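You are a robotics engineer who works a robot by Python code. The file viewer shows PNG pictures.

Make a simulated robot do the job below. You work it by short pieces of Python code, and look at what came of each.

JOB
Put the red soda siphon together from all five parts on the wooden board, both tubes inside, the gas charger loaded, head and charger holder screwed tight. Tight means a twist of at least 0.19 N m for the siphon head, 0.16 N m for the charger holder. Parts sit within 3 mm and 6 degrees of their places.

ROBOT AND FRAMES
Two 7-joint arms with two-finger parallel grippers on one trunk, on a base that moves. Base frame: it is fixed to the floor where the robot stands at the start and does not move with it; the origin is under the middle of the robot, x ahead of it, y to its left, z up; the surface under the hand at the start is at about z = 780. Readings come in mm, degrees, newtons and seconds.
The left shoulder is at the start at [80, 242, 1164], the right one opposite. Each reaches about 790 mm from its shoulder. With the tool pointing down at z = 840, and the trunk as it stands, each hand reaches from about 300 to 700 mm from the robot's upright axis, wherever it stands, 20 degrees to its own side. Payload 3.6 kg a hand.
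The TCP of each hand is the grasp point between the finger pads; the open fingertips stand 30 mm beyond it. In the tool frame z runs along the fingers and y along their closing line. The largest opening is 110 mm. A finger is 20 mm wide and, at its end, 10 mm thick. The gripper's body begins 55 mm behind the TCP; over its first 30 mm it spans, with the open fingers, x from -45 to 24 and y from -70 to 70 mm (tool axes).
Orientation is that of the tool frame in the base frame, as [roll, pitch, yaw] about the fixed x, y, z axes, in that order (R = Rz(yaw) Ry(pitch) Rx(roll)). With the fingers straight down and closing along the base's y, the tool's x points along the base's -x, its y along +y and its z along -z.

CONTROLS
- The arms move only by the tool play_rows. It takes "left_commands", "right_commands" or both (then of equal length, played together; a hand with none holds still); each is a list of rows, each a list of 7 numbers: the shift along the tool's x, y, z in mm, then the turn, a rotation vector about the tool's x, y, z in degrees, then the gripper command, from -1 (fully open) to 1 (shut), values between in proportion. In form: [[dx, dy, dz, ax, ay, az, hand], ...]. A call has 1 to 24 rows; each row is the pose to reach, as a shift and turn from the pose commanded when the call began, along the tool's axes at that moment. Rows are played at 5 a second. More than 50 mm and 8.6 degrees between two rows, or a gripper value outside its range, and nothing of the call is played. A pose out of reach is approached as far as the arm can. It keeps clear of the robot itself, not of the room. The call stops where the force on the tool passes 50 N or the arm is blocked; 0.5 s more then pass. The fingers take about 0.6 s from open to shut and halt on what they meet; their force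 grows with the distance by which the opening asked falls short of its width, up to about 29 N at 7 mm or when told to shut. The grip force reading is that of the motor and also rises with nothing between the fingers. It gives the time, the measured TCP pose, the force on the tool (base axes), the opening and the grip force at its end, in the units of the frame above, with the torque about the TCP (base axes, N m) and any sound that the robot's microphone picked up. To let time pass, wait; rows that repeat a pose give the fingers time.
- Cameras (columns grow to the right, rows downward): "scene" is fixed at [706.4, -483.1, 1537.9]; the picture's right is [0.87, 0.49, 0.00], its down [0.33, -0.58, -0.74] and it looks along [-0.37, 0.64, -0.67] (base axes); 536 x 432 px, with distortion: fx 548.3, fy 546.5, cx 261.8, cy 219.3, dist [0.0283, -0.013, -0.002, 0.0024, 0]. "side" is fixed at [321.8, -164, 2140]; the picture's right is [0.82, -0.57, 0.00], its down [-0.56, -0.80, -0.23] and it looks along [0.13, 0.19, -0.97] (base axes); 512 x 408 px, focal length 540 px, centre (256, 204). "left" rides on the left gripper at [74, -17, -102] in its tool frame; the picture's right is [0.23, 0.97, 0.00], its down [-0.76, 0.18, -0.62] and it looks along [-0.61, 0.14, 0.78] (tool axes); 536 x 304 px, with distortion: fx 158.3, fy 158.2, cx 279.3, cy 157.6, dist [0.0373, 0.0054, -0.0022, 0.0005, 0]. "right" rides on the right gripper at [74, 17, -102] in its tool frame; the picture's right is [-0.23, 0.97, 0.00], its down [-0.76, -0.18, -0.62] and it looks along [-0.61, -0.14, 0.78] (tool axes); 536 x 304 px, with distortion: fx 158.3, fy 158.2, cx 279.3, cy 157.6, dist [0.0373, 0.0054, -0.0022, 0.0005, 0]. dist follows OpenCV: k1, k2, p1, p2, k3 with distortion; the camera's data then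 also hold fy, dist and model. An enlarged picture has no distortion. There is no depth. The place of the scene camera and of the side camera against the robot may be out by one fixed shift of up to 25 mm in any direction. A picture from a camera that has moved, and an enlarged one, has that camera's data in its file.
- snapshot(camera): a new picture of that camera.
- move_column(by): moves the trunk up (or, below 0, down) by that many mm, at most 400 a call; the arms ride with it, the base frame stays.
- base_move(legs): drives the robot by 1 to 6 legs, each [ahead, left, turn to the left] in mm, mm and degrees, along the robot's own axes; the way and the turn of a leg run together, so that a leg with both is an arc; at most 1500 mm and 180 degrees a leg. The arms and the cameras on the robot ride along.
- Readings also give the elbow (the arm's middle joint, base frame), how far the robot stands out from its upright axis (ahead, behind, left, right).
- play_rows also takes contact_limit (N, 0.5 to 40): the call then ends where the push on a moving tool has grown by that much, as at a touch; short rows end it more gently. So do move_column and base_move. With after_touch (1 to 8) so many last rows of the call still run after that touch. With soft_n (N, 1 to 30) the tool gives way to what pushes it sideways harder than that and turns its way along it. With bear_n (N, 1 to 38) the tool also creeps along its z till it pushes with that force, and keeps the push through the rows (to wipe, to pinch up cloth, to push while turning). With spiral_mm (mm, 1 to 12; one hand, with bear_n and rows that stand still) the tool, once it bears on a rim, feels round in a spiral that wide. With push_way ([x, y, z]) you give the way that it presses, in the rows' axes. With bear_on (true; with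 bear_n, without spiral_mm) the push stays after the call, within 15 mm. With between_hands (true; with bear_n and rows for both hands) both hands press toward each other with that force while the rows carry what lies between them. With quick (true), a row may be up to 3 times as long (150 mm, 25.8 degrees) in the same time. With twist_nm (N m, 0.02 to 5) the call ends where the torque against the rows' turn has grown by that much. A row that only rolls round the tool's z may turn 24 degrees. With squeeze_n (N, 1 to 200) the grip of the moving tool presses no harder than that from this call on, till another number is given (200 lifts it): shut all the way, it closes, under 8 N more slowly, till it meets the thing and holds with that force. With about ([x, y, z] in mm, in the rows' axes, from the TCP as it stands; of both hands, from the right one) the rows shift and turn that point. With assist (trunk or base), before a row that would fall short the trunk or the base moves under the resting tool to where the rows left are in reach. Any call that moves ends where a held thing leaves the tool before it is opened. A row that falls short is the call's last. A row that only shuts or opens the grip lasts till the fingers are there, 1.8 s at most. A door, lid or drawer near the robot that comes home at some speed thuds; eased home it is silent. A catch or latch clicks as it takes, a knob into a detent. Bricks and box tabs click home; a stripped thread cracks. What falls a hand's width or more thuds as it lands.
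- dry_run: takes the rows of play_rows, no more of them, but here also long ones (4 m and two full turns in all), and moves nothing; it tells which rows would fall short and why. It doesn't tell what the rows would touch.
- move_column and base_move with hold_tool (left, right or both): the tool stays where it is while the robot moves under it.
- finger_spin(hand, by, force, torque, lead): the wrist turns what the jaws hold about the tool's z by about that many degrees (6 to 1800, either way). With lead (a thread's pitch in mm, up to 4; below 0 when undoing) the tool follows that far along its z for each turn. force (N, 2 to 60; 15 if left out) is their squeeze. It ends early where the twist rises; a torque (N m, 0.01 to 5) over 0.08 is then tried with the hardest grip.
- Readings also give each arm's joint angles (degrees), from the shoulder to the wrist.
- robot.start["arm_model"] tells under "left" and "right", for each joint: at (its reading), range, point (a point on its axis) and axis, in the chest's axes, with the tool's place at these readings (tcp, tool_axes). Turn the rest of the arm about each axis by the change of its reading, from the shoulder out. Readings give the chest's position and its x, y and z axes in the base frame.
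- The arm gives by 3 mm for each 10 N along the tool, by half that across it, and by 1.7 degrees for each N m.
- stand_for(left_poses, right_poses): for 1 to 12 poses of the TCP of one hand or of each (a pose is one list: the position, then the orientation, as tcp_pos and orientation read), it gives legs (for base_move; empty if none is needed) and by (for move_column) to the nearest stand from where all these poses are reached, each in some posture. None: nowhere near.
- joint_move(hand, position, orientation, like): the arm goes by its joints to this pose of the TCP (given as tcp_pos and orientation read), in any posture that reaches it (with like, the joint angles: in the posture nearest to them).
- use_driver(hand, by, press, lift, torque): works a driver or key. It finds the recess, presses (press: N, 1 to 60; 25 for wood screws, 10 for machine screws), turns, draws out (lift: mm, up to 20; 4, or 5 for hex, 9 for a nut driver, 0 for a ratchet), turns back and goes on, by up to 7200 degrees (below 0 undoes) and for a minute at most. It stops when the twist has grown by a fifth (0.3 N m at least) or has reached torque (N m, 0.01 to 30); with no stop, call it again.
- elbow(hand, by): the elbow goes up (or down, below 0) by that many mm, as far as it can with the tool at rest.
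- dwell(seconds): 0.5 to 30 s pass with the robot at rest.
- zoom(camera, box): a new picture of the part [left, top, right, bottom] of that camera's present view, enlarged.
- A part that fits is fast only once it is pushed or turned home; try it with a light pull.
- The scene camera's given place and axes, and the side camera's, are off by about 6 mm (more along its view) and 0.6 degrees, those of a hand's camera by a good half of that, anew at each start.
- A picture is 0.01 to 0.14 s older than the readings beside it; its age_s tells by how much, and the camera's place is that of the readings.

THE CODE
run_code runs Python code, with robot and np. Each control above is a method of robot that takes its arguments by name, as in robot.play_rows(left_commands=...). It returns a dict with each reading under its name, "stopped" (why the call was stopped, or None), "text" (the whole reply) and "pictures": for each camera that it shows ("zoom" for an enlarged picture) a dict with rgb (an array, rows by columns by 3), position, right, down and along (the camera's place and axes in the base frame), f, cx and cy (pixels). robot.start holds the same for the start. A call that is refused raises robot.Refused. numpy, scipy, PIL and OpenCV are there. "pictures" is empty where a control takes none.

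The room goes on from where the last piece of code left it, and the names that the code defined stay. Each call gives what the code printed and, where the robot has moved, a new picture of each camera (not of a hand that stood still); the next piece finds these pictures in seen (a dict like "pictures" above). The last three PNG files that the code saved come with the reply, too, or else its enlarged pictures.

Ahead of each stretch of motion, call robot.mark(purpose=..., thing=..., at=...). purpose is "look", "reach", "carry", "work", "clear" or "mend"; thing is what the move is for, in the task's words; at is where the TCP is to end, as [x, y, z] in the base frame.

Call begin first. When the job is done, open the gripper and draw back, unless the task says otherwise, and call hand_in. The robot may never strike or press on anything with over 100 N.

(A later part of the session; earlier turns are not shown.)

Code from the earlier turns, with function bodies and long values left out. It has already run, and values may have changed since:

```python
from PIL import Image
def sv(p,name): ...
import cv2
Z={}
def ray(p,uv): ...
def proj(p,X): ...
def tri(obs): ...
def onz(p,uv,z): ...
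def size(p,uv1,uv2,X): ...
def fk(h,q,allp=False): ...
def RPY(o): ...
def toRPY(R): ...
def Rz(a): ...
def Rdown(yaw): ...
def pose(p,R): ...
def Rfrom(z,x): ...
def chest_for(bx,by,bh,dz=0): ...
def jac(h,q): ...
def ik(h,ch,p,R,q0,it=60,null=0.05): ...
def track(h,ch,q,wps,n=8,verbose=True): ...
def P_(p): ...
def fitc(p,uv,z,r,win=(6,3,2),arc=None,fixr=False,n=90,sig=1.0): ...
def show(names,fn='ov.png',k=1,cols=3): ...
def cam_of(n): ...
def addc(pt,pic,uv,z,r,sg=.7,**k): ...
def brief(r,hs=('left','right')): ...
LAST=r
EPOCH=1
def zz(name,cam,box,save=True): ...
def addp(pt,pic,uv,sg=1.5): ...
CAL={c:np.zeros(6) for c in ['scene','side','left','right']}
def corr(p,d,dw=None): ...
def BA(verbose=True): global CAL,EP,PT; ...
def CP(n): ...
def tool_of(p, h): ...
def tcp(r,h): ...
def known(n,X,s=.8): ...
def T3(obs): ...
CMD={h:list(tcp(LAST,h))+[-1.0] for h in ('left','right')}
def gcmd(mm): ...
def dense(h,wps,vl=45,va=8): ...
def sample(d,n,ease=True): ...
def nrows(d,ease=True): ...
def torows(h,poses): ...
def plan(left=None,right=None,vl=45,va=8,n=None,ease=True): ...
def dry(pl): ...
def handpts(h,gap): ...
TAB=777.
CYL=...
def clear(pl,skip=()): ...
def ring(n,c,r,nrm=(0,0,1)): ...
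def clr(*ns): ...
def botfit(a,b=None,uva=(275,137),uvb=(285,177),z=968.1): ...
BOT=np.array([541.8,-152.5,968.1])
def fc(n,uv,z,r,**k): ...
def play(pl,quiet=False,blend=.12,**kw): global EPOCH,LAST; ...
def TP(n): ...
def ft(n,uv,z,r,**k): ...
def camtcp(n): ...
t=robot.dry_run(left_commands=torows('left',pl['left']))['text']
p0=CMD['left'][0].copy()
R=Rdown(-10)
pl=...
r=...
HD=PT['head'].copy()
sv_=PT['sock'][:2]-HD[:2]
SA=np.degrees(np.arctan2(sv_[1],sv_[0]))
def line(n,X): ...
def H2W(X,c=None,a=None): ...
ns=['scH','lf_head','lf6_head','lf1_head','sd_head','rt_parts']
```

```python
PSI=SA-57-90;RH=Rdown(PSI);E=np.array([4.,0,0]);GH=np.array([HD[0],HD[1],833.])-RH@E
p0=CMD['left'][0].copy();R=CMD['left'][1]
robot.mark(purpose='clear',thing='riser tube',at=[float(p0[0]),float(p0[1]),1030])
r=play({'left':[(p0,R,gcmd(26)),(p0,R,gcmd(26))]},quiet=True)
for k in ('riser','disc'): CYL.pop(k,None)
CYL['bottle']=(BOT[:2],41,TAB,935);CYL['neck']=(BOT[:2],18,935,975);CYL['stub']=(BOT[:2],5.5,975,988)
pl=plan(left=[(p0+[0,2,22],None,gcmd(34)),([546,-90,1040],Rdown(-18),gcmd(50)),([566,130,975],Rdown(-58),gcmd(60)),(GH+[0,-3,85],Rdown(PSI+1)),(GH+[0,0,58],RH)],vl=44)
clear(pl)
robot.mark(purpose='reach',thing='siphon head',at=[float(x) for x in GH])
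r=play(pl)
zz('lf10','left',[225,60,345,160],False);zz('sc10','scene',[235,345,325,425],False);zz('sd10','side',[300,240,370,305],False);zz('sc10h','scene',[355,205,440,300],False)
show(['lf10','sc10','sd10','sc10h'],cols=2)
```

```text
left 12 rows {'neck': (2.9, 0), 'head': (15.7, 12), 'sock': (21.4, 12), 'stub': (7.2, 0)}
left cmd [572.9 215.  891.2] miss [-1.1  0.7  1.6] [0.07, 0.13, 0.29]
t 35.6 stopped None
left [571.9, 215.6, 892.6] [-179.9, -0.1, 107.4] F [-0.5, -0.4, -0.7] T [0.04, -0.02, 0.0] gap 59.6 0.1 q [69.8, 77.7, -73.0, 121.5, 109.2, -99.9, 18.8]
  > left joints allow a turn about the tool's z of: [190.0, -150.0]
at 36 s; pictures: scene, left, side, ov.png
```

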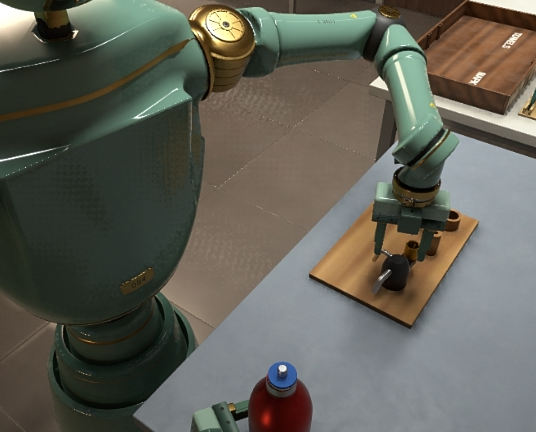

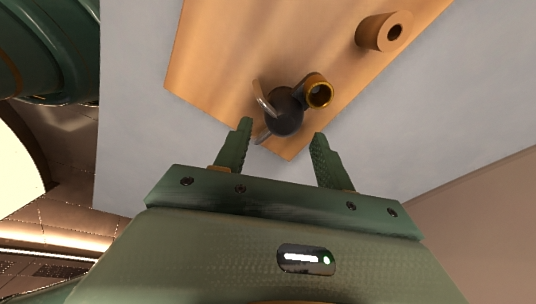

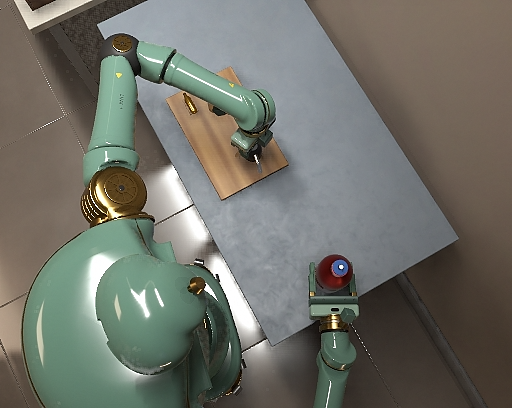

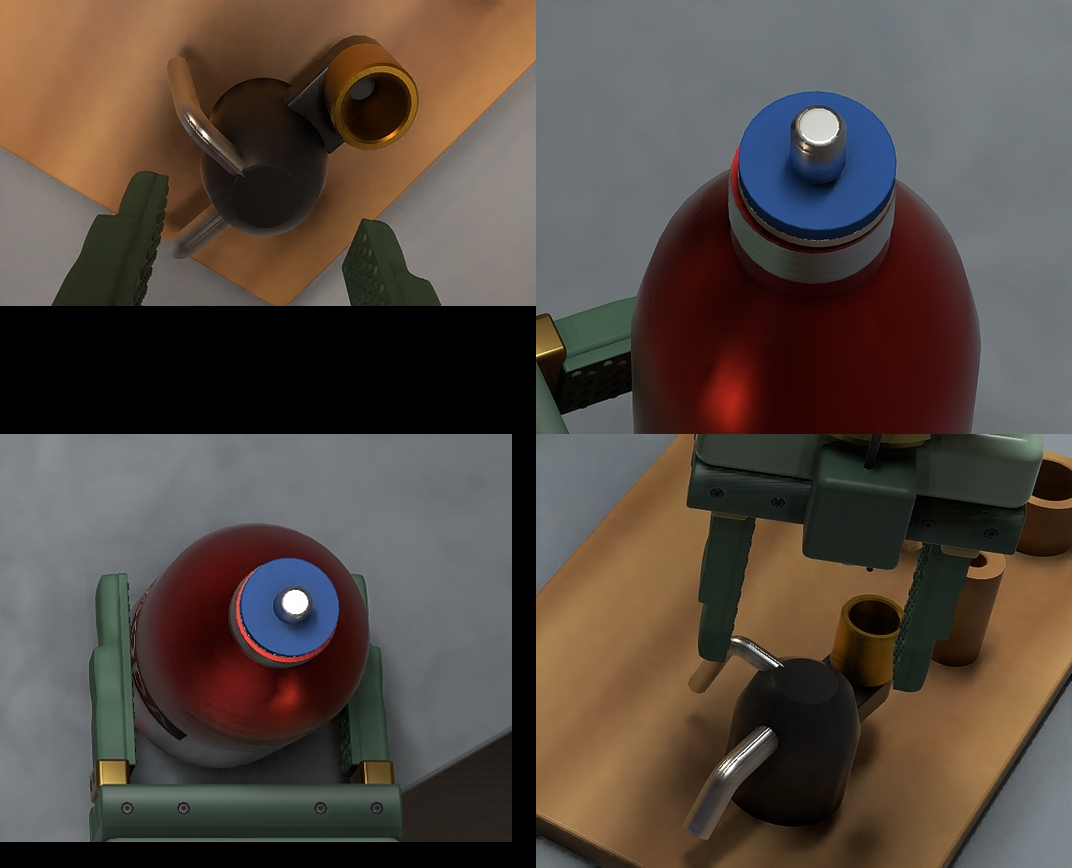

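```python
a=fc('sc10',(281,158),974.5,16.7,win=(4,2),arc=(170,400));b=fc('sd10',(290,172),974.5,16.7,win=(4,2),arc=(-150,60));print(tri([(CP('sc10'),a['uv']),(CP('sd10'),b['uv'])]))
a=fc('sc10',(283,126),987.5,4,win=(3,2));b=fc('sd10',(295,168),987.5,4,win=(3,2));print(tri([(CP('sc10'),a['uv']),(CP('sd10'),b['uv'])]))
print('cam tcp',camtcp('lf10')[0])
s=ft('lf10',(375,108),42,12.4,win=(3,2),arc=(-70,130));s=ft('lf10',(375,108),42,10.2,win=(3,2));h=ft('lf10',(267,196),45.4,12,win=(4,2))
print(np.degrees(np.arctan2(*(s['c']-h['c'])[1::-1])),np.linalg.norm((s['c']-h['c'])[:2]))
ft('lf10',(263,130),103,23,win=(4,2),arc=(200,300),fixr=True)
show(['lf10','sc10','sd10'])
```

```text
sc10 uv [280.9 158.7] c [ 542.9 -152.1  974.5] r 16.77 rms 0.18
sd10 uv [289.4 172.3] c [ 542.9 -152.2  974.5] r 16.79 rms 0.20
(array([ 542.9, -152.1,  974.6]), array([0., 0.]))
sc10 uv [281.9 125.5] c [ 542.9 -152.4  987.5] r 4.34 rms 0.30
sd10 uv [294.9 167.6] c [ 542.8 -152.   987.5] r 4.22 rms 0.22
(array([ 542.9, -152.1,  987.1]), array([0.1, 0.1]))
cam tcp [571.1 215.2 892.4]
lf10 tool uv [375.  108.5] c [39.1 26.3 42. ] r 12.56 rms 0.18
lf10 tool uv [375.  109.1] c [38.9 26.3 42. ] r 10.36 rms 0.19
lf10 tool uv [265.1 196.9] c [ 2.2  2.2 45.4] r 12.11 rms 0.28
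33.31799588617202 43.95068141830522
lf10 tool uv [261.6 133.8] c [  2.5   1.8 103. ] r 23.00 rms 0.24
at 36 s; pictures: ov.png
```

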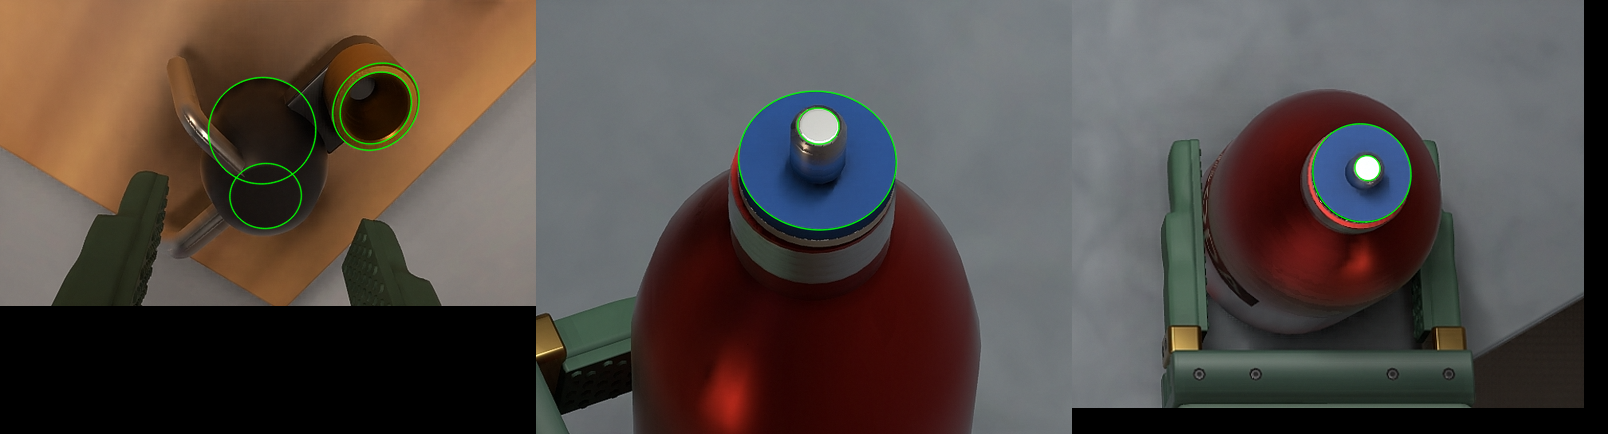

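```python
f=ft('lf3_meas',(304,180),23.3,10.35,win=(4,2));yb=f['c'][1]
p0=CMD['left'][0].copy();q=p0+RH@np.array([-1.5,2.0-yb,0]);print(yb,q)
GH=np.array([q[0],q[1],832.])
pl={'left':[(np.array([q[0],q[1],z]),RH,gcmd(g)) for z,g in [(882,60),(868,60),(853,59),(840,58),(832,57)]]}
robot.mark(purpose='reach',thing='siphon head',at=[float(x) for x in GH])
r=play(pl,contact_limit=5)
zz('lf11','left',[215,75,365,200],False);zz('sc11h','scene',[355,215,440,300],False)
ft('lf11',(255,185),-13.8,12,win=(8,4,2))
show(['lf11','sc11h'])
```

```text
lf3_meas tool uv [302.5 181. ] c [ 1.   0.9 23.3] r 10.43 rms 0.08
0.9136450051445865 [574.3 213.9 891.2]
left cmd [574.3 213.9 832. ] miss [-0.2 -0.2  0.1] [0.35, 0.21, -0.11]
t 38.3 stopped None
left [574.1, 213.7, 832.1] [-179.9, -0.4, 107.0] F [-0.3, 0.3, 0.0] T [-0.02, -0.02, -0.04] gap 58.0 0.1 q [62.6, 74.1, -75.2, 116.2, 98.6, -90.7, 14.0]
  > left joints allow a turn about the tool's z of: [180.0, -150.0]
lf11 tool uv [255.  192.1] c [  8.7  -0.4 -13.8] r 13.54 rms 0.99
at 38 s; pictures: scene, left, side, ov.png
```

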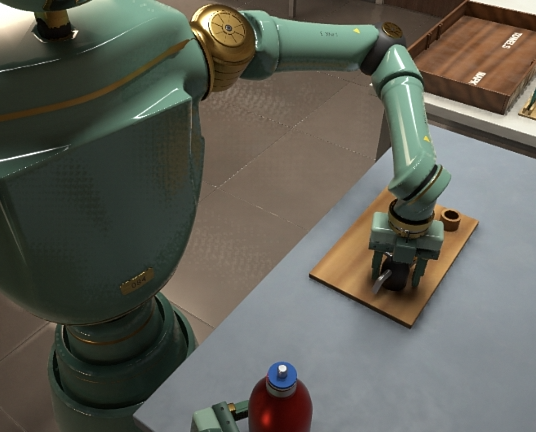

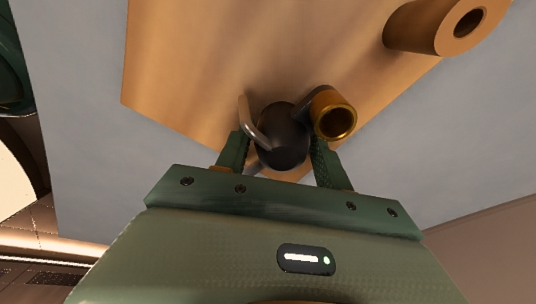

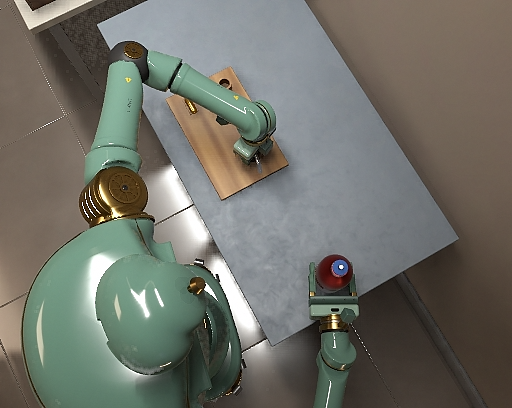

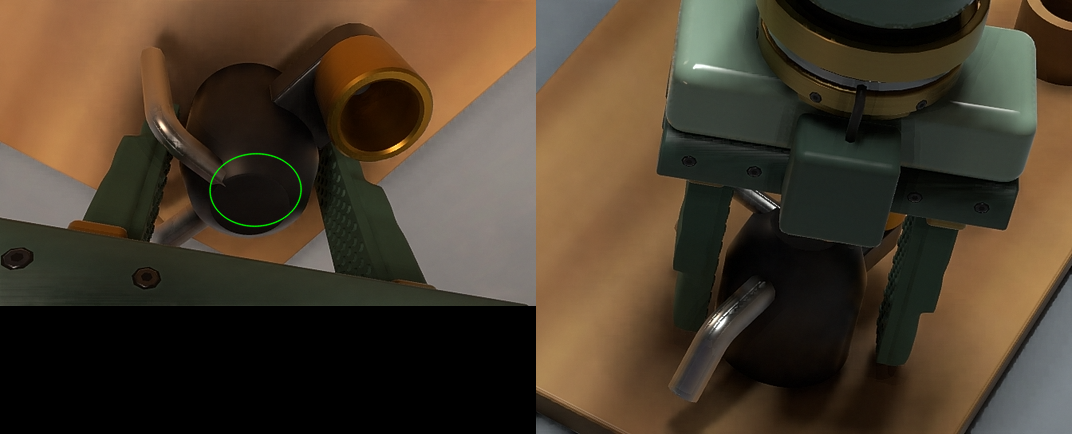

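```python
clr('lf11');ft('lf11',(378,115),-18,12.4,win=(4,2),arc=(-20,200));ft('lf11',(255,205),-14.7,12,win=(4,2))
p0,R=CMD['left'][:2]
r=play({'left':[(p0,R,1.),(p0,R,1.)]})
zz('lf12','left',[230,75,365,185],False)
Image.fromarray(np.clip((Z['lf12']['rgb']/255.)**.55*255,0,255).astype('uint8')).resize((1072,612)).save('g.png')
```

```text
lf11 tool uv [378.6 117.6] c [ 41.2  22.8 -18. ] r 12.80 rms 0.14
lf11 tool uv [249.1 205.7] c [  3.9  -1.1 -14.7] r 12.14 rms 0.10
left cmd [574.3 213.8 832.1] miss [-0.3 -0.4  0.5] [-0.01, 0.2, -0.1]
t 39.0 stopped None
left [574.0, 213.5, 832.5] [-179.8, -0.1, 107.0] F [0.0, 0.4, 1.9] T [-0.03, 0.05, 0.01] gap 47.9 29.1 q [62.6, 74.2, -75.2, 116.2, 98.6, -90.4, 13.8]
  > left joints allow a turn about the tool's z of: [180.0, -150.0]
at 39 s; pictures: scene, left, side, g.png
```

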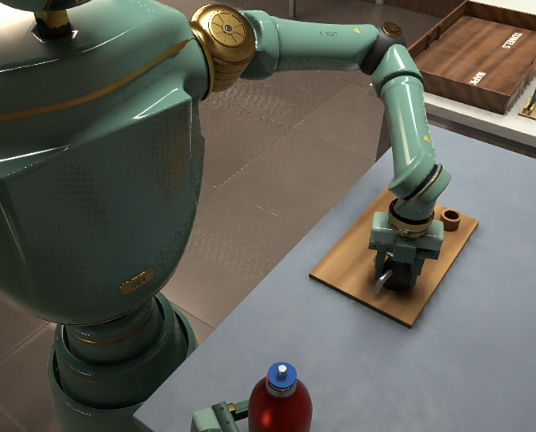

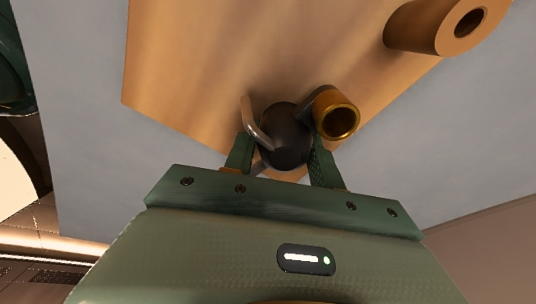

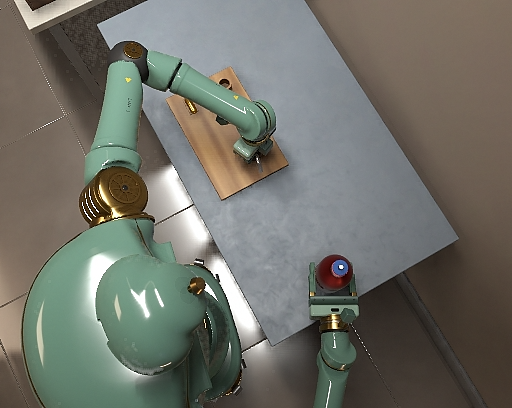

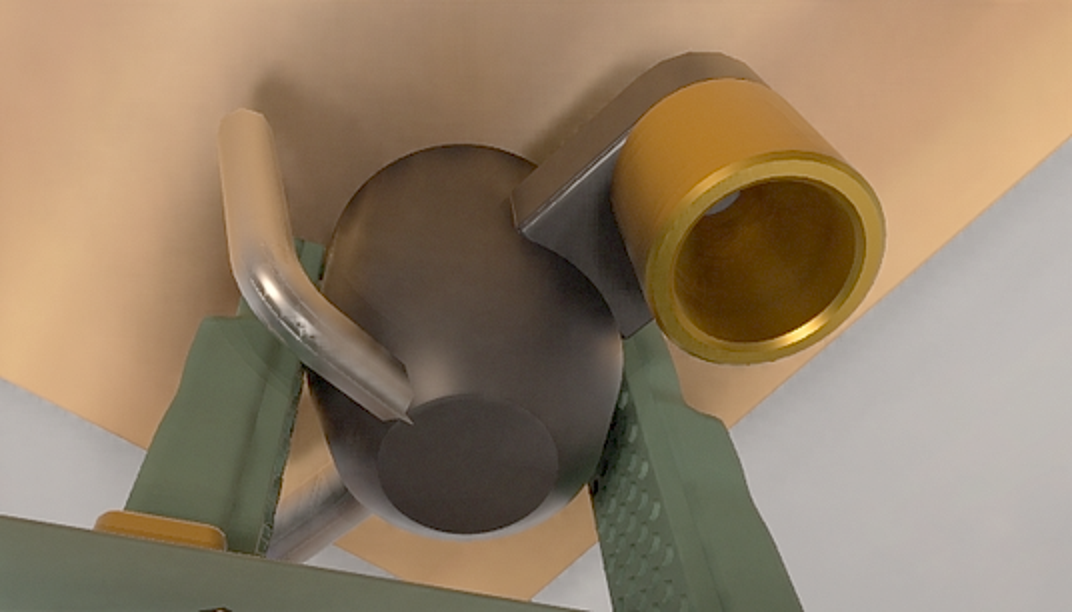

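```python
def tring(n,c,r):
    th=np.linspace(0,2*np.pi,80);Z[n].setdefault('ov',[]).append((proj(TP(n),np.array(c)+r*np.stack([np.cos(th),np.sin(th),0*th],1)),None))
def tline(n,X): Z[n].setdefault('ov',[]).append((proj(TP(n),np.array(X,float)),None))
Z['lf12']['rgb']=np.clip((Z['lf12']['rgb']/255.)**.55*255,0,255).astype('uint8')
s=ft('lf12',(383,130),-17.5,12.6,win=(4,2),arc=(-20,200));h=ft('lf12',(233,234),-14.3,12,win=(4,2))
b=ft('lf12',(235,131),43,23,win=(6,3,2),arc=(200,300))
print(np.degrees(np.arctan2(*(s['c']-h['c'])[1::-1])),np.linalg.norm((s['c']-h['c'])[:2]))
tring('lf12',[*h['c'][:2],8],23.8)
for y in (-24,24): tline('lf12',[[10,y,-30],[10,y,30],[-10,y,30],[-10,y,-30]])
p=Z['lf12'];im=cv2.resize(p['rgb'],None,fx=2,fy=2,interpolation=cv2.INTER_CUBIC)
show(['lf12'],k=2)
```

```text
lf12 tool uv [381.2 132.9] c [ 41.6  24.7 -17.5] r 12.74 rms 0.17
lf12 tool uv [233.2 233.8] c [  4.1   1.  -14.3] r 12.16 rms 0.13
lf12 tool uv [229.3 136.3] c [ 3.6  1.1 43. ] r 23.92 rms 0.07
32.30487267554172 44.37169440259345
at 39 s; pictures: ov.png
```

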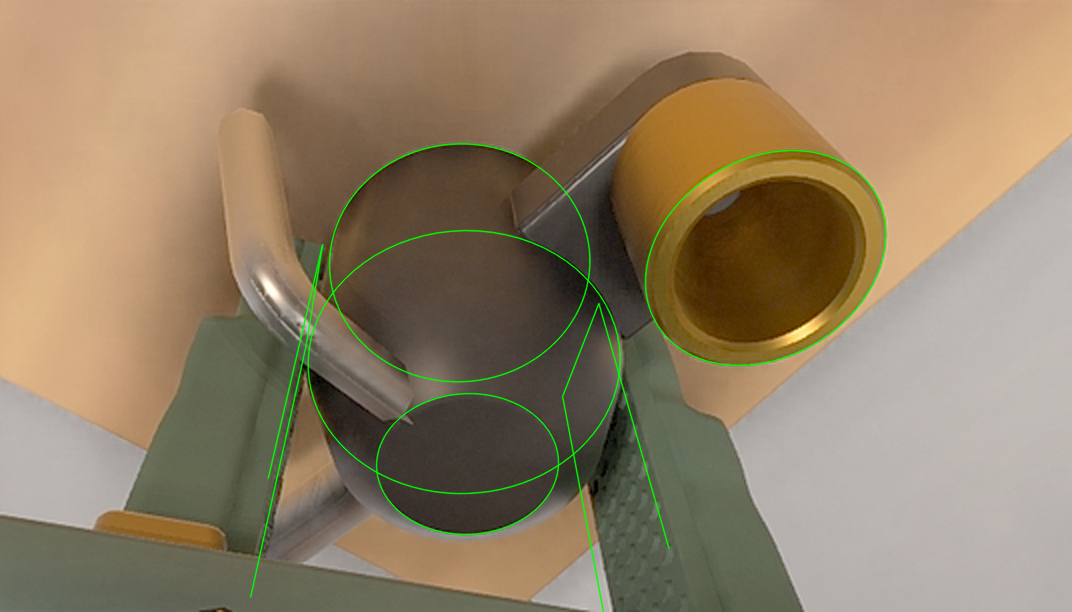

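```python
E=np.array([3.9,0,0]);AX=np.array([541.9,-152.7])
def hp(z,psi,ax=None,e=None):
    R=Rdown(psi);return np.array([*(AX if ax is None else ax),z])-R@(E if e is None else e),R
p0,R=CMD['left'][:2];p0=p0.copy()
pl=plan(left=[(p0+[0,0,25],R),([571,185,935],Rdown(-58)),([556,20,1030],Rdown(-8)),([548,-90,1047],Rdown(22)),hp(1039,34)],vl=42)
pl['left']=[(p0+[0,0,6],R,1.)]+pl['left']
print([p for p,R,g in pl['left']])
t=robot.dry_run(left_commands=torows('left',pl['left']))['text'];print(t)
if 'every row' in t:
    robot.mark(purpose='carry',thing='siphon head',at=[float(x) for x in hp(1008,34)[0]])
    r=play(pl)
    zz('lf13','left',[230,70,365,185],False);zz('sc13','scene',[230,325,335,415],False)
    for n in ('lf13','sc13'): Z[n]['rgb']=np.clip((Z[n]['rgb']/255.)**.6*255,0,255).astype('uint8')
    show(['lf13','sc13'])
```

```text
[array([574.3, 213.8, 838.1]), array([574.3, 213.8, 854.3]), array([573.4, 206.3, 893.9]), array([571.4, 188.7, 929.7]), array([569.4, 169.7, 952.6]), array([567.2, 147.3, 972.2]), array([564.8, 122.1, 989.2]), array([ 562.4,   94.9, 1003.7]), array([ 559.9,   66.7, 1015.6]), array([ 557.5,   38.6, 1025. ]), array([ 555.3,   11.4, 1032.1]), array([ 553.2,  -15. , 1038.3]), array([ 551.1,  -42.2, 1043.4]), array([ 549.1,  -71.6, 1046.5]), array([ 547.2, -105.2, 1046.2]), array([ 545.8, -134.6, 1041.9]), array([ 545.1, -150.5, 1039. ])]
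every row is in reach
left cmd [ 545.2 -150.7 1039. ] miss [ 0.6 -1.3 -0.4] [0.17, -0.25, 0.0]
t 42.9 stopped None
left [545.7, -151.8, 1038.6] [180.0, 0.3, -146.0] F [-0.6, 0.1, -1.2] T [-0.04, -0.03, 0.01] gap 47.9 28.9 q [113.8, 12.7, -95.5, 91.1, 137.2, -106.2, 162.3]
  > left joints allow a turn about the tool's z of: [360.0, -40.0]
at 43 s; pictures: scene, left, side, ov.png
```

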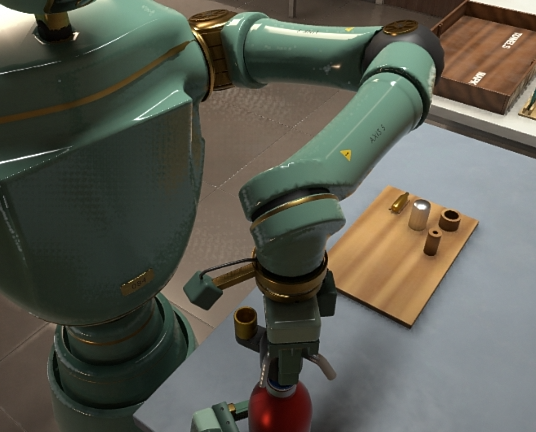

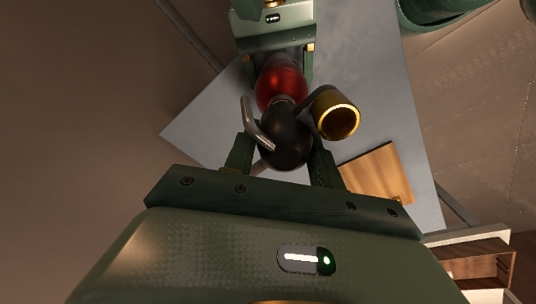

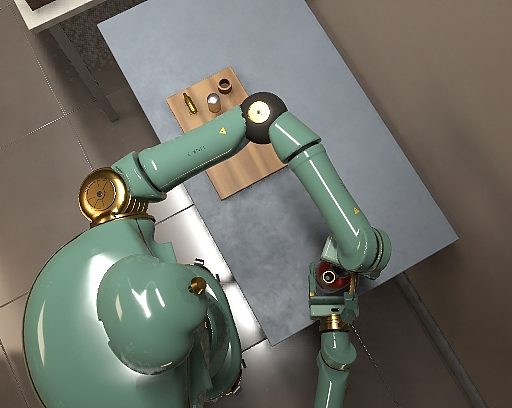

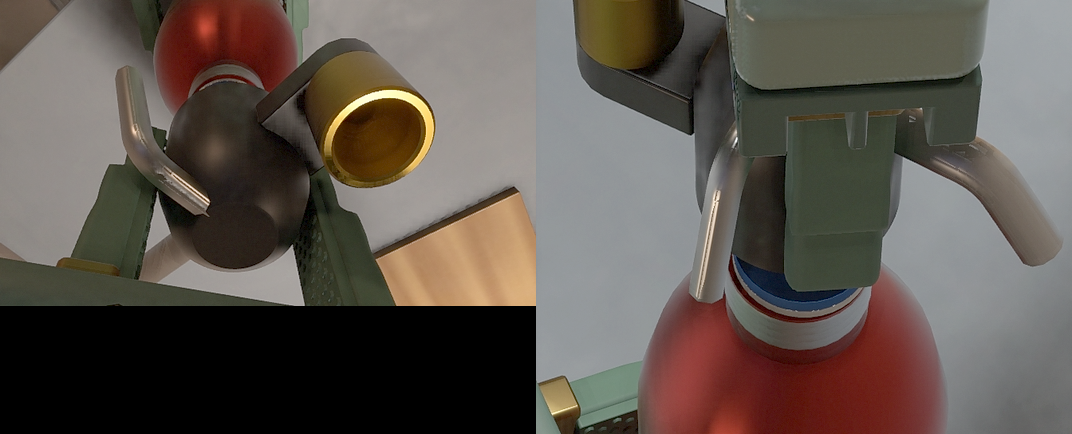

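```python
s=ft('lf13',(381,140),-17.5,12.6,win=(4,2),arc=(-20,200));h=ft('lf13',(233,240),-14.3,12,win=(4,2));b=ft('lf13',(229,142),43,24,win=(4,2),arc=(200,300),fixr=True)
zz('lf13n','left',[255,80,310,112],False);Z['lf13n']['rgb']=np.clip((Z['lf13n']['rgb']/255.)**.6*255,0,255).astype('uint8')
for zt in (1039-968.1,1039-956): tring('lf13n',[3.9,.9,zt],17.6)
tring('lf13n',[3.7,1,43],24)
for z in (968.1,956): ring('sc13',[*AX,z],17.6)
for z in (996,1031): ring('sc13',[*AX,z],24)
print(camtcp('lf13')[0],CMD['left'][0])
a=fc('sc13',(92,-15),1057,12.4,win=(1,),arc=(0,10)) if 0 else None
zz('sd13','side',[305,255,355,300],False);a=fc('sd13',(250,203),1056.5,10.2,win=(10,5,3,2))
pp,RR=CMD['left'][:2];print('socket predicted',pp+RR@(s['c']-[0,.9,0]))
show(['lf13n','sc13','sd13'])
```

```text
lf13 tool uv [377. 143.] c [ 41.   25.1 -17.5] r 12.21 rms 0.20
lf13 tool uv [234.6 237.2] c [  4.    1.  -14.3] r 12.15 rms 0.12
lf13 tool uv [233.1 140.3] c [ 5.2  1.6 43. ] r 24.00 rms 0.41
[ 544.3 -150.9 1038.6] [ 545.2 -150.7 1039. ]
sd13 uv [245.9 198.9] c [ 496.6 -154.6 1056.5] r 10.35 rms 0.22
socket predicted [ 497.6 -153.5 1056.4]
at 43 s; pictures: ov.png
```

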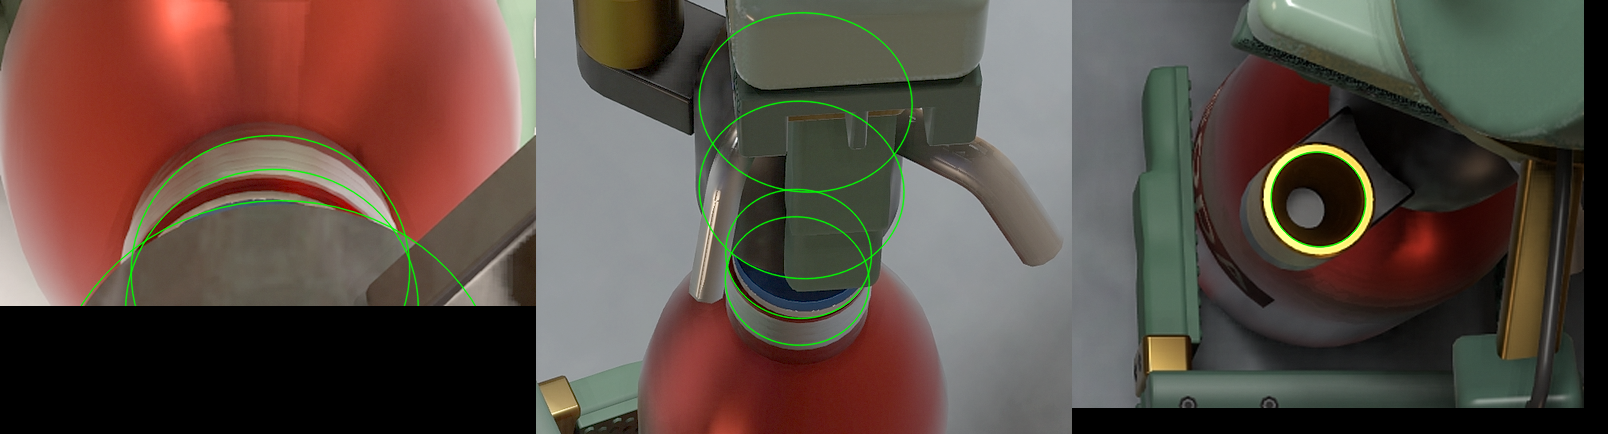

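```python
AX=CMD['left'][0][:2]+(CMD['left'][1]@E)[:2]+[1.1,.4];print(AX)
pl={'left':[(*hp(z,34),1.) for z in (1034,1026,1020,1016,1012,1008,1004,1000,997)]}
robot.mark(purpose='carry',thing='siphon head',at=[float(x) for x in hp(1005,34)[0]])
r=play(pl,contact_limit=4)
def gz(n,cam,box,g=.6):
    p=zz(n,cam,box,False);p['rgb']=np.clip((p['rgb']/255.)**g*255,0,255).astype('uint8');return p
gz('lf14','left',[230,70,365,185]);gz('sc14','scene',[230,335,335,425])
show(['lf14','sc14'])
```

```text
[ 543.1 -152.5]
left cmd [ 546.3 -150.3 1005.8] miss [ 0.4 -0.7  8.8] [-0.08, -0.06, 0.1]
t 45.2 stopped stopped in row 8 (left hand): the force on the tool changed by as much as was asked; the commanded pose now lies on the row's line, as far along as the tool got
left [546.7, -151.0, 1005.8] [-179.9, 0.0, -145.9] F [-0.2, -2.1, -0.1] T [-0.09, -0.02, -0.05] gap 47.9 28.7 q [110.2, 13.2, -96.6, 92.2, 132.1, -103.0, 161.3]
  > left joints allow a turn about the tool's z of: [360.0, -50.0]
  > stopped in row 8 (left hand): the force on the tool changed by as much as was asked; the commanded pose now lies on the row's line, as far along as the tool got
at 45 s; pictures: scene, left, side, ov.png
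```

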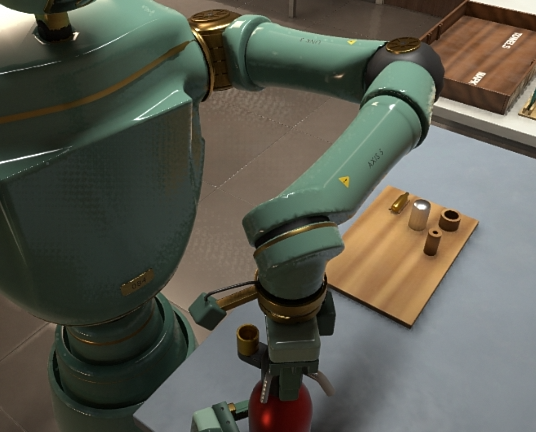

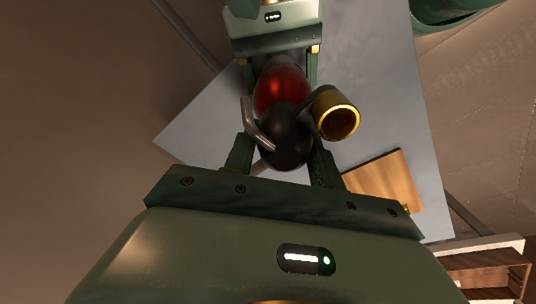

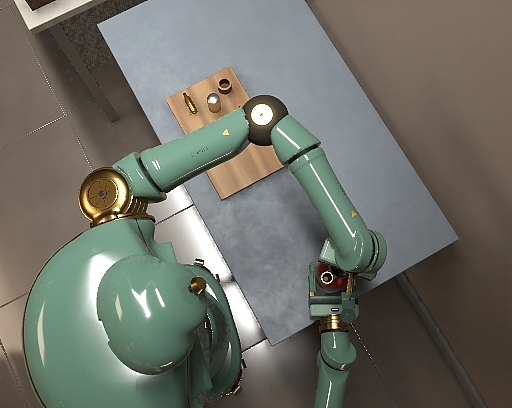

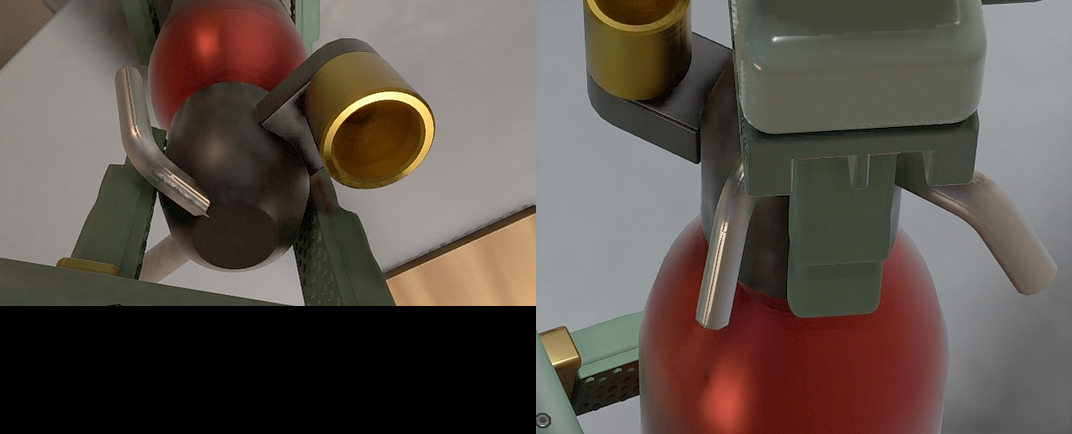

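```python
def yaw_of(R): return np.degrees(np.arctan2(-R[1,0],-R[0,0]))
def screw(deg,step,e,bear=6,twist=.12,**kw):
    global LAST,EPOCH
    n=int(np.ceil(abs(deg)/step));p0,R0c,g=CMD['left'];pm0,Rm0=tcp(LAST,'left');j0=LAST['left_joint angles'][6]
    rows=[[0,0,0,0,0,float(deg*(i+1)/n),1] for i in range(n)]
    if np.linalg.norm(e)>0: kw['about']=[float(x) for x in e]
    if bear: kw['bear_n']=bear
    if twist: kw['twist_nm']=twist
    r=robot.play_rows(left_commands=rows,**kw);LAST=r;EPOCH+=1
    pm,Rm=tcp(r,'left');d=(yaw_of(Rm0)-yaw_of(Rm));dj=j0-r['left_joint angles'][6]
    d=d+360*round((dj-d)/360)
    if not r['stopped']: d_=deg
    else: d_=d
    R=R0c@Rz(d_);p=p0+R0c@e-R@e;p[2]=pm[2];CMD['left']=[p,R,1.]
    print('turned %.1f  dz %.1f  psi %.1f'%(d,pm[2]-pm0[2],yaw_of(Rm)),'axis',(pm+Rm@e)[:2],'cmd axis',(p+R@e)[:2]);brief(r)
    return r
robot.mark(purpose='work',thing='siphon head',at=[float(x) for x in hp(1002,-134)[0]])
r=screw(168,12,E)
gz('lf15','left',[230,70,365,185]);gz('sc15','scene',[230,335,335,425])
show(['lf15','sc15'])
```

```text
turned 168.0  dz 0.4  psi -133.9 axis [ 542.1 -153.2] cmd axis [ 543.1 -152.5]
t 48.5 stopped None
left [539.4, -156.0, 1006.2] [179.8, 0.2, 46.1] F [-0.5, -0.5, 3.9] T [-0.07, -0.03, 0.05] gap 47.9 28.8 q [88.9, 9.9, -70.3, 92.3, 131.5, -137.2, 13.9]
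right [542.3, -156.2, 837.0] [-180.0, -80.0, 55.0] F [1.4, 2.1, 0.2] T [0.1, 0.0, -0.09] gap 79.5 28.9 q [47.5, 35.5, -74.3, 95.2, -37.4, 15.7, -106.1]
  > left joints allow a turn about the tool's z of: [200.0, -210.0]
at 49 s; pictures: scene, left, side, ov.png
```

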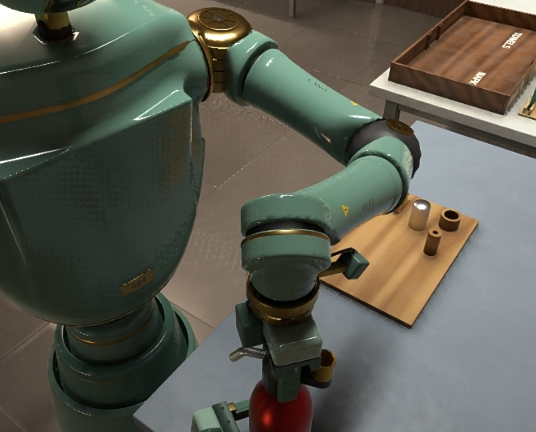

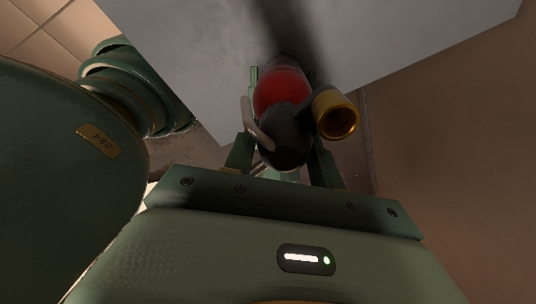

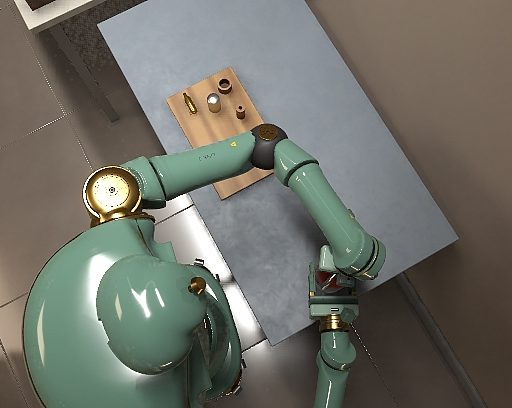

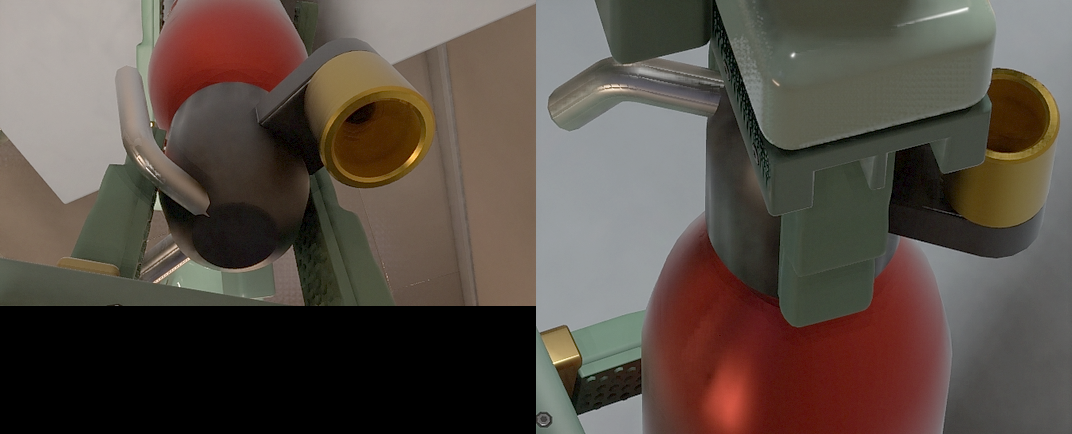

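```python
def headz(n,z0=962,arc=(95,175)):
    q=CP(n);uv=proj(q,[542.3,-152.6,z0])[0];q['ov']=Z[n].setdefault('ov',[])
    f=fitc(q,uv,z0,24,win=(8,4,2),arc=arc,fixr=True);o,d=ray(q,f['uv']);t=((np.array([542.3,-152.6])-o[:2])@d[:2])/(d[:2]@d[:2]);X=o+t*d;print(n,'head bottom',X,'rms %.2f'%f['rms'])
headz('sc14',arc=(95,125));headz('sc15',arc=[(105,170),(5,35)])
robot.mark(purpose='work',thing='siphon head',at=[float(x) for x in hp(1002,-320)[0]])
r=screw(186,12,E)
gz('lf16','left',[230,70,365,185]);gz('sc16','scene',[230,335,335,425]);headz('sc16',arc=(95,125))
show(['sc14','sc15','sc16'])
```

```text
sc14 head bottom [ 542.5 -152.5  965.3] rms 0.15
sc15 head bottom [ 543.3 -152.1  964.7] rms 0.28
turned 186.2  dz -1.8  psi 39.9 axis [ 542.4 -151.6] cmd axis [ 543.1 -152.5]
t 52.2 stopped None
left [545.4, -149.1, 1004.4] [-179.8, -0.3, -140.1] F [0.3, -1.5, 3.6] T [0.01, -0.09, 0.0] gap 47.9 29.0 q [79.0, 6.4, -57.8, 92.6, 143.2, -165.0, -153.4]
right [541.9, -156.4, 836.9] [178.9, -80.1, 56.0] F [-0.8, 1.6, 0.2] T [-0.15, -0.08, -0.04] gap 79.5 29.1 q [47.5, 35.5, -74.4, 95.3, -37.5, 15.6, -106.2]
  > left joints allow a turn about the tool's z of: [10.0, -360.0]
sc16 head bottom [ 542.5 -152.5  963.2] rms 0.21
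at 52 s; pictures: scene, left, side, ov.png
```

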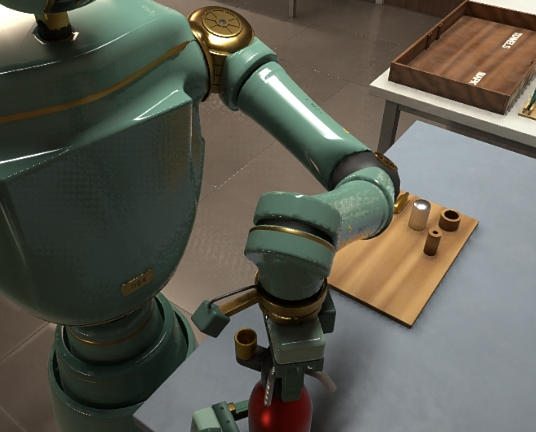

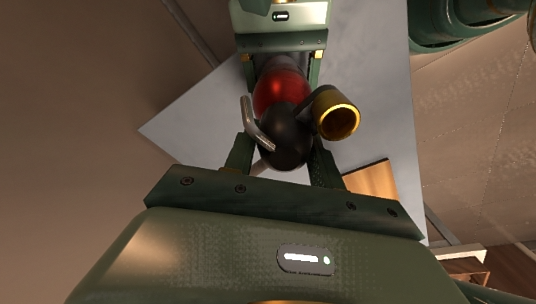

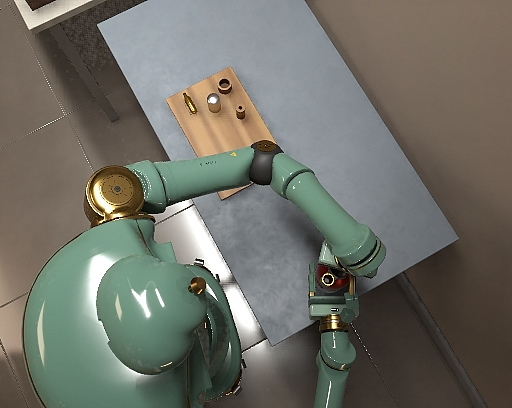

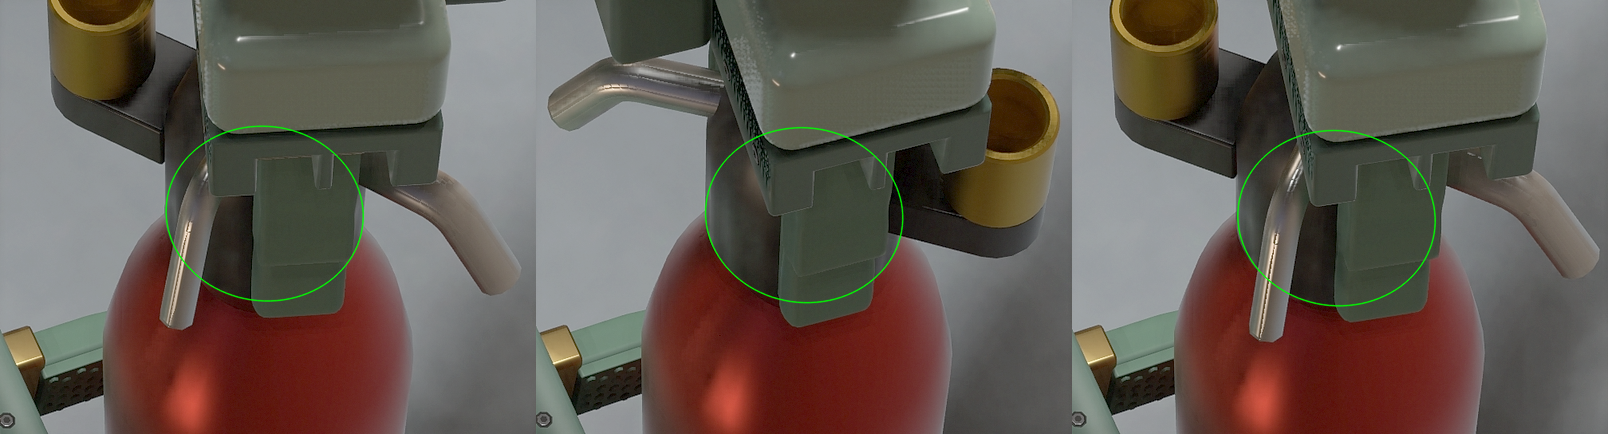

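```python
def unwind(go=True,lift=54,back=360):
    global LAST,EPOCH
    g=gcmd(59);n=int(np.ceil(back/23))
    rows=[[0,0,0,0,0,0,g],[0,0,-1,0,0,0,g],[0,0,-26,0,0,0,g],[0,0,-lift,0,0,0,g],[0,0,-lift,0,0,-6,g]]+[[0,0,-lift,0,0,-6-(back-6)*(i+1)/n,g] for i in range(n)]
    t=robot.dry_run(left_commands=rows)['text'];print(t)
    if go and 'every row' in t:
        r=robot.play_rows(left_commands=rows);LAST=r;EPOCH+=1;brief(r)
        p,R,_=CMD['left'];CMD['left']=[p+R@[0,0,-lift],R@Rz(-back),g]
        return r
robot.mark(purpose='reach',thing='siphon head (new grip for the next stroke)',at=[float(x) for x in CMD['left'][0]])
r=unwind()
if r:
    gz('lf17','left',[225,60,345,160]);gz('sc17','scene',[230,325,335,425])
    s=ft('lf17',(380,108),36.5,10.2,win=(8,4,2));h=ft('lf17',(265,200),39.7,12,win=(6,4,2))
    print(np.degrees(np.arctan2(*(s['c']-h['c'])[1::-1])),np.linalg.norm((s['c']-h['c'])[:2]))
    headz('sc17',arc=(60,120))
    show(['lf17','sc17'])
```

```text
every row is in reach
t 57.3 stopped None
left [546.1, -150.4, 1055.5] [179.9, -0.2, -139.6] F [1.2, 0.8, -0.6] T [-0.04, -0.01, -0.05] gap 58.8 0.0 q [135.4, 6.4, -120.7, 90.2, 152.0, -81.6, 147.0]
right [542.4, -156.5, 836.7] [-179.5, -80.2, 54.6] F [-0.1, -1.6, -0.3] T [0.07, 0.01, -0.03] gap 79.5 28.9 q [47.2, 35.3, -74.1, 94.9, -37.5, 16.0, -106.4]
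  > left joints allow a turn about the tool's z of: [360.0, -40.0]
lf17 tool uv [375.6 112.3] c [39.5 25.1 36.5] r 10.57 rms 0.17
lf17 tool uv [260.4 204.6] c [ 2.   0.5 39.7] r 12.31 rms 0.21
33.19582977859584 44.915634692545545
sc17 head bottom [ 542.6 -152.4  961.3] rms 0.15
at 57 s; pictures: scene, left, side, ov.png
```

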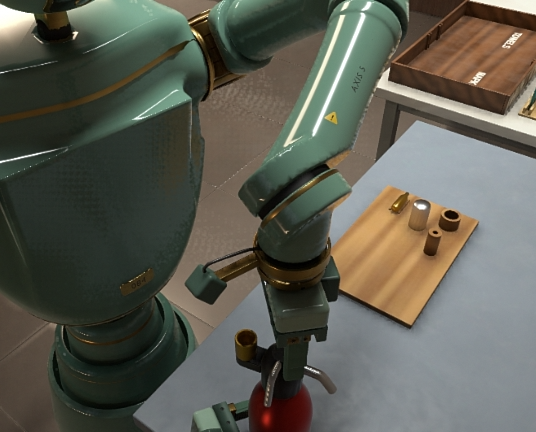

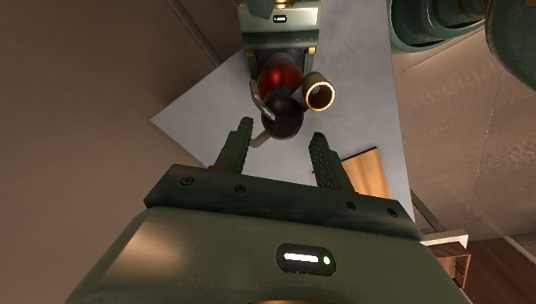

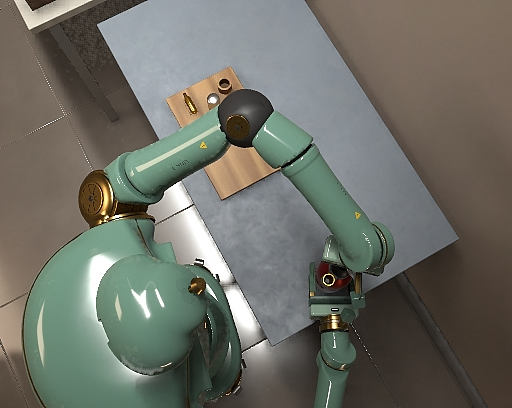

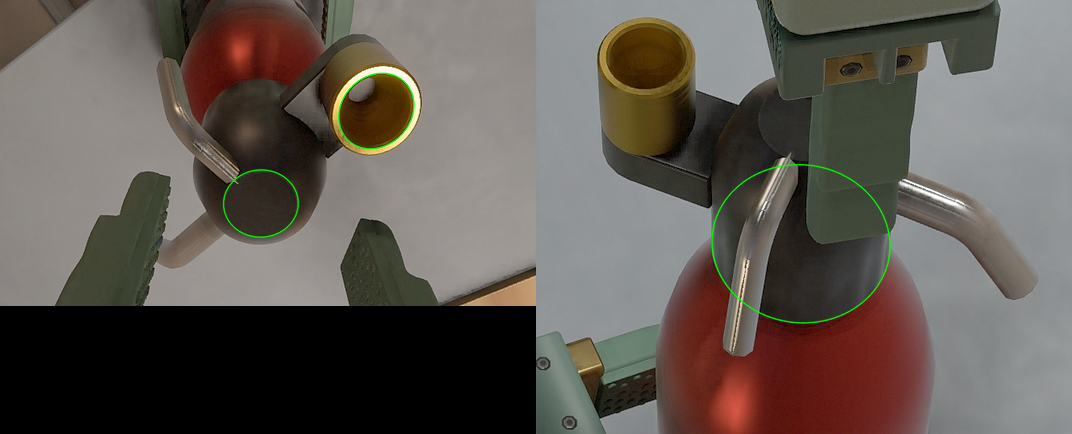

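```python
CMD['left'][0][2]=1055.8
def regrip(dz,dxy=(0,0)):
    p0,R,g=CMD['left'];q=p0+R@np.array([dxy[0],dxy[1],0])
    zs=[.15,.45,.75,.93,1]
    pl={'left':[(q+R@[0,0,dz*s],R,g) for s in zs]+[(q+R@[0,0,dz],R,1.)]*2}
    return play(pl,blend=0)
robot.mark(purpose='reach',thing='siphon head',at=[float(x) for x in CMD['left'][0]-[0,0,52]])
r=regrip(52,(-.4,-.5))
if not r['stopped'] and 46.5<r['left_finger_gap']<49:
    robot.mark(purpose='work',thing='siphon head',at=[float(x) for x in hp(1002,-140)[0]])
    r=screw(180,12,E)
gz('lf18','left',[230,70,365,185]);gz('sc18','scene',[230,335,335,425]);headz('sc18',arc=[(105,170)])
h=ft('lf18',(233,238),-14.3,12,win=(6,4,2))
show(['lf18','sc18'])
```

```text
left cmd [ 546.7 -150.1 1003.8] miss [-0.9 -0.4 -2.2] [-0.14, 0.01, 0.0]
t 59.3 stopped None
left [545.8, -150.5, 1001.6] [-179.9, -0.1, -140.0] F [2.2, -1.3, -0.2] T [0.05, -0.11, -0.03] gap 47.8 28.5 q [130.3, 5.8, -123.1, 92.4, 144.0, -74.6, 147.3]
  > left joints allow a turn about the tool's z of: [360.0, -40.0]
turned 180.0  dz 0.7  psi -140.0 axis [ 542.5 -153.4] cmd axis [ 543.7 -152.6]
t 62.8 stopped None
left [539.5, -155.9, 1002.3] [179.5, 0.1, 40.0] F [-1.2, -3.3, 4.3] T [-0.21, -0.12, 0.04] gap 47.8 28.9 q [101.6, 12.7, -87.1, 92.8, 129.2, -113.5, -5.4]
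right [542.3, -155.8, 837.0] [-179.9, -80.0, 55.1] F [0.9, 1.0, 1.5] T [-0.06, 0.09, -0.07] gap 79.5 28.8 q [47.6, 35.3, -74.5, 95.0, -37.5, 15.5, -106.0]
  > left joints allow a turn about the tool's z of: [190.0, -220.0]
sc18 head bottom [ 543.3 -152.1  962.1] rms 0.11
lf18 tool uv [235.7 238.2] c [  3.7   1.4 -14.3] r 12.28 rms 0.23
at 63 s; pictures: scene, left, side, ov.png
```

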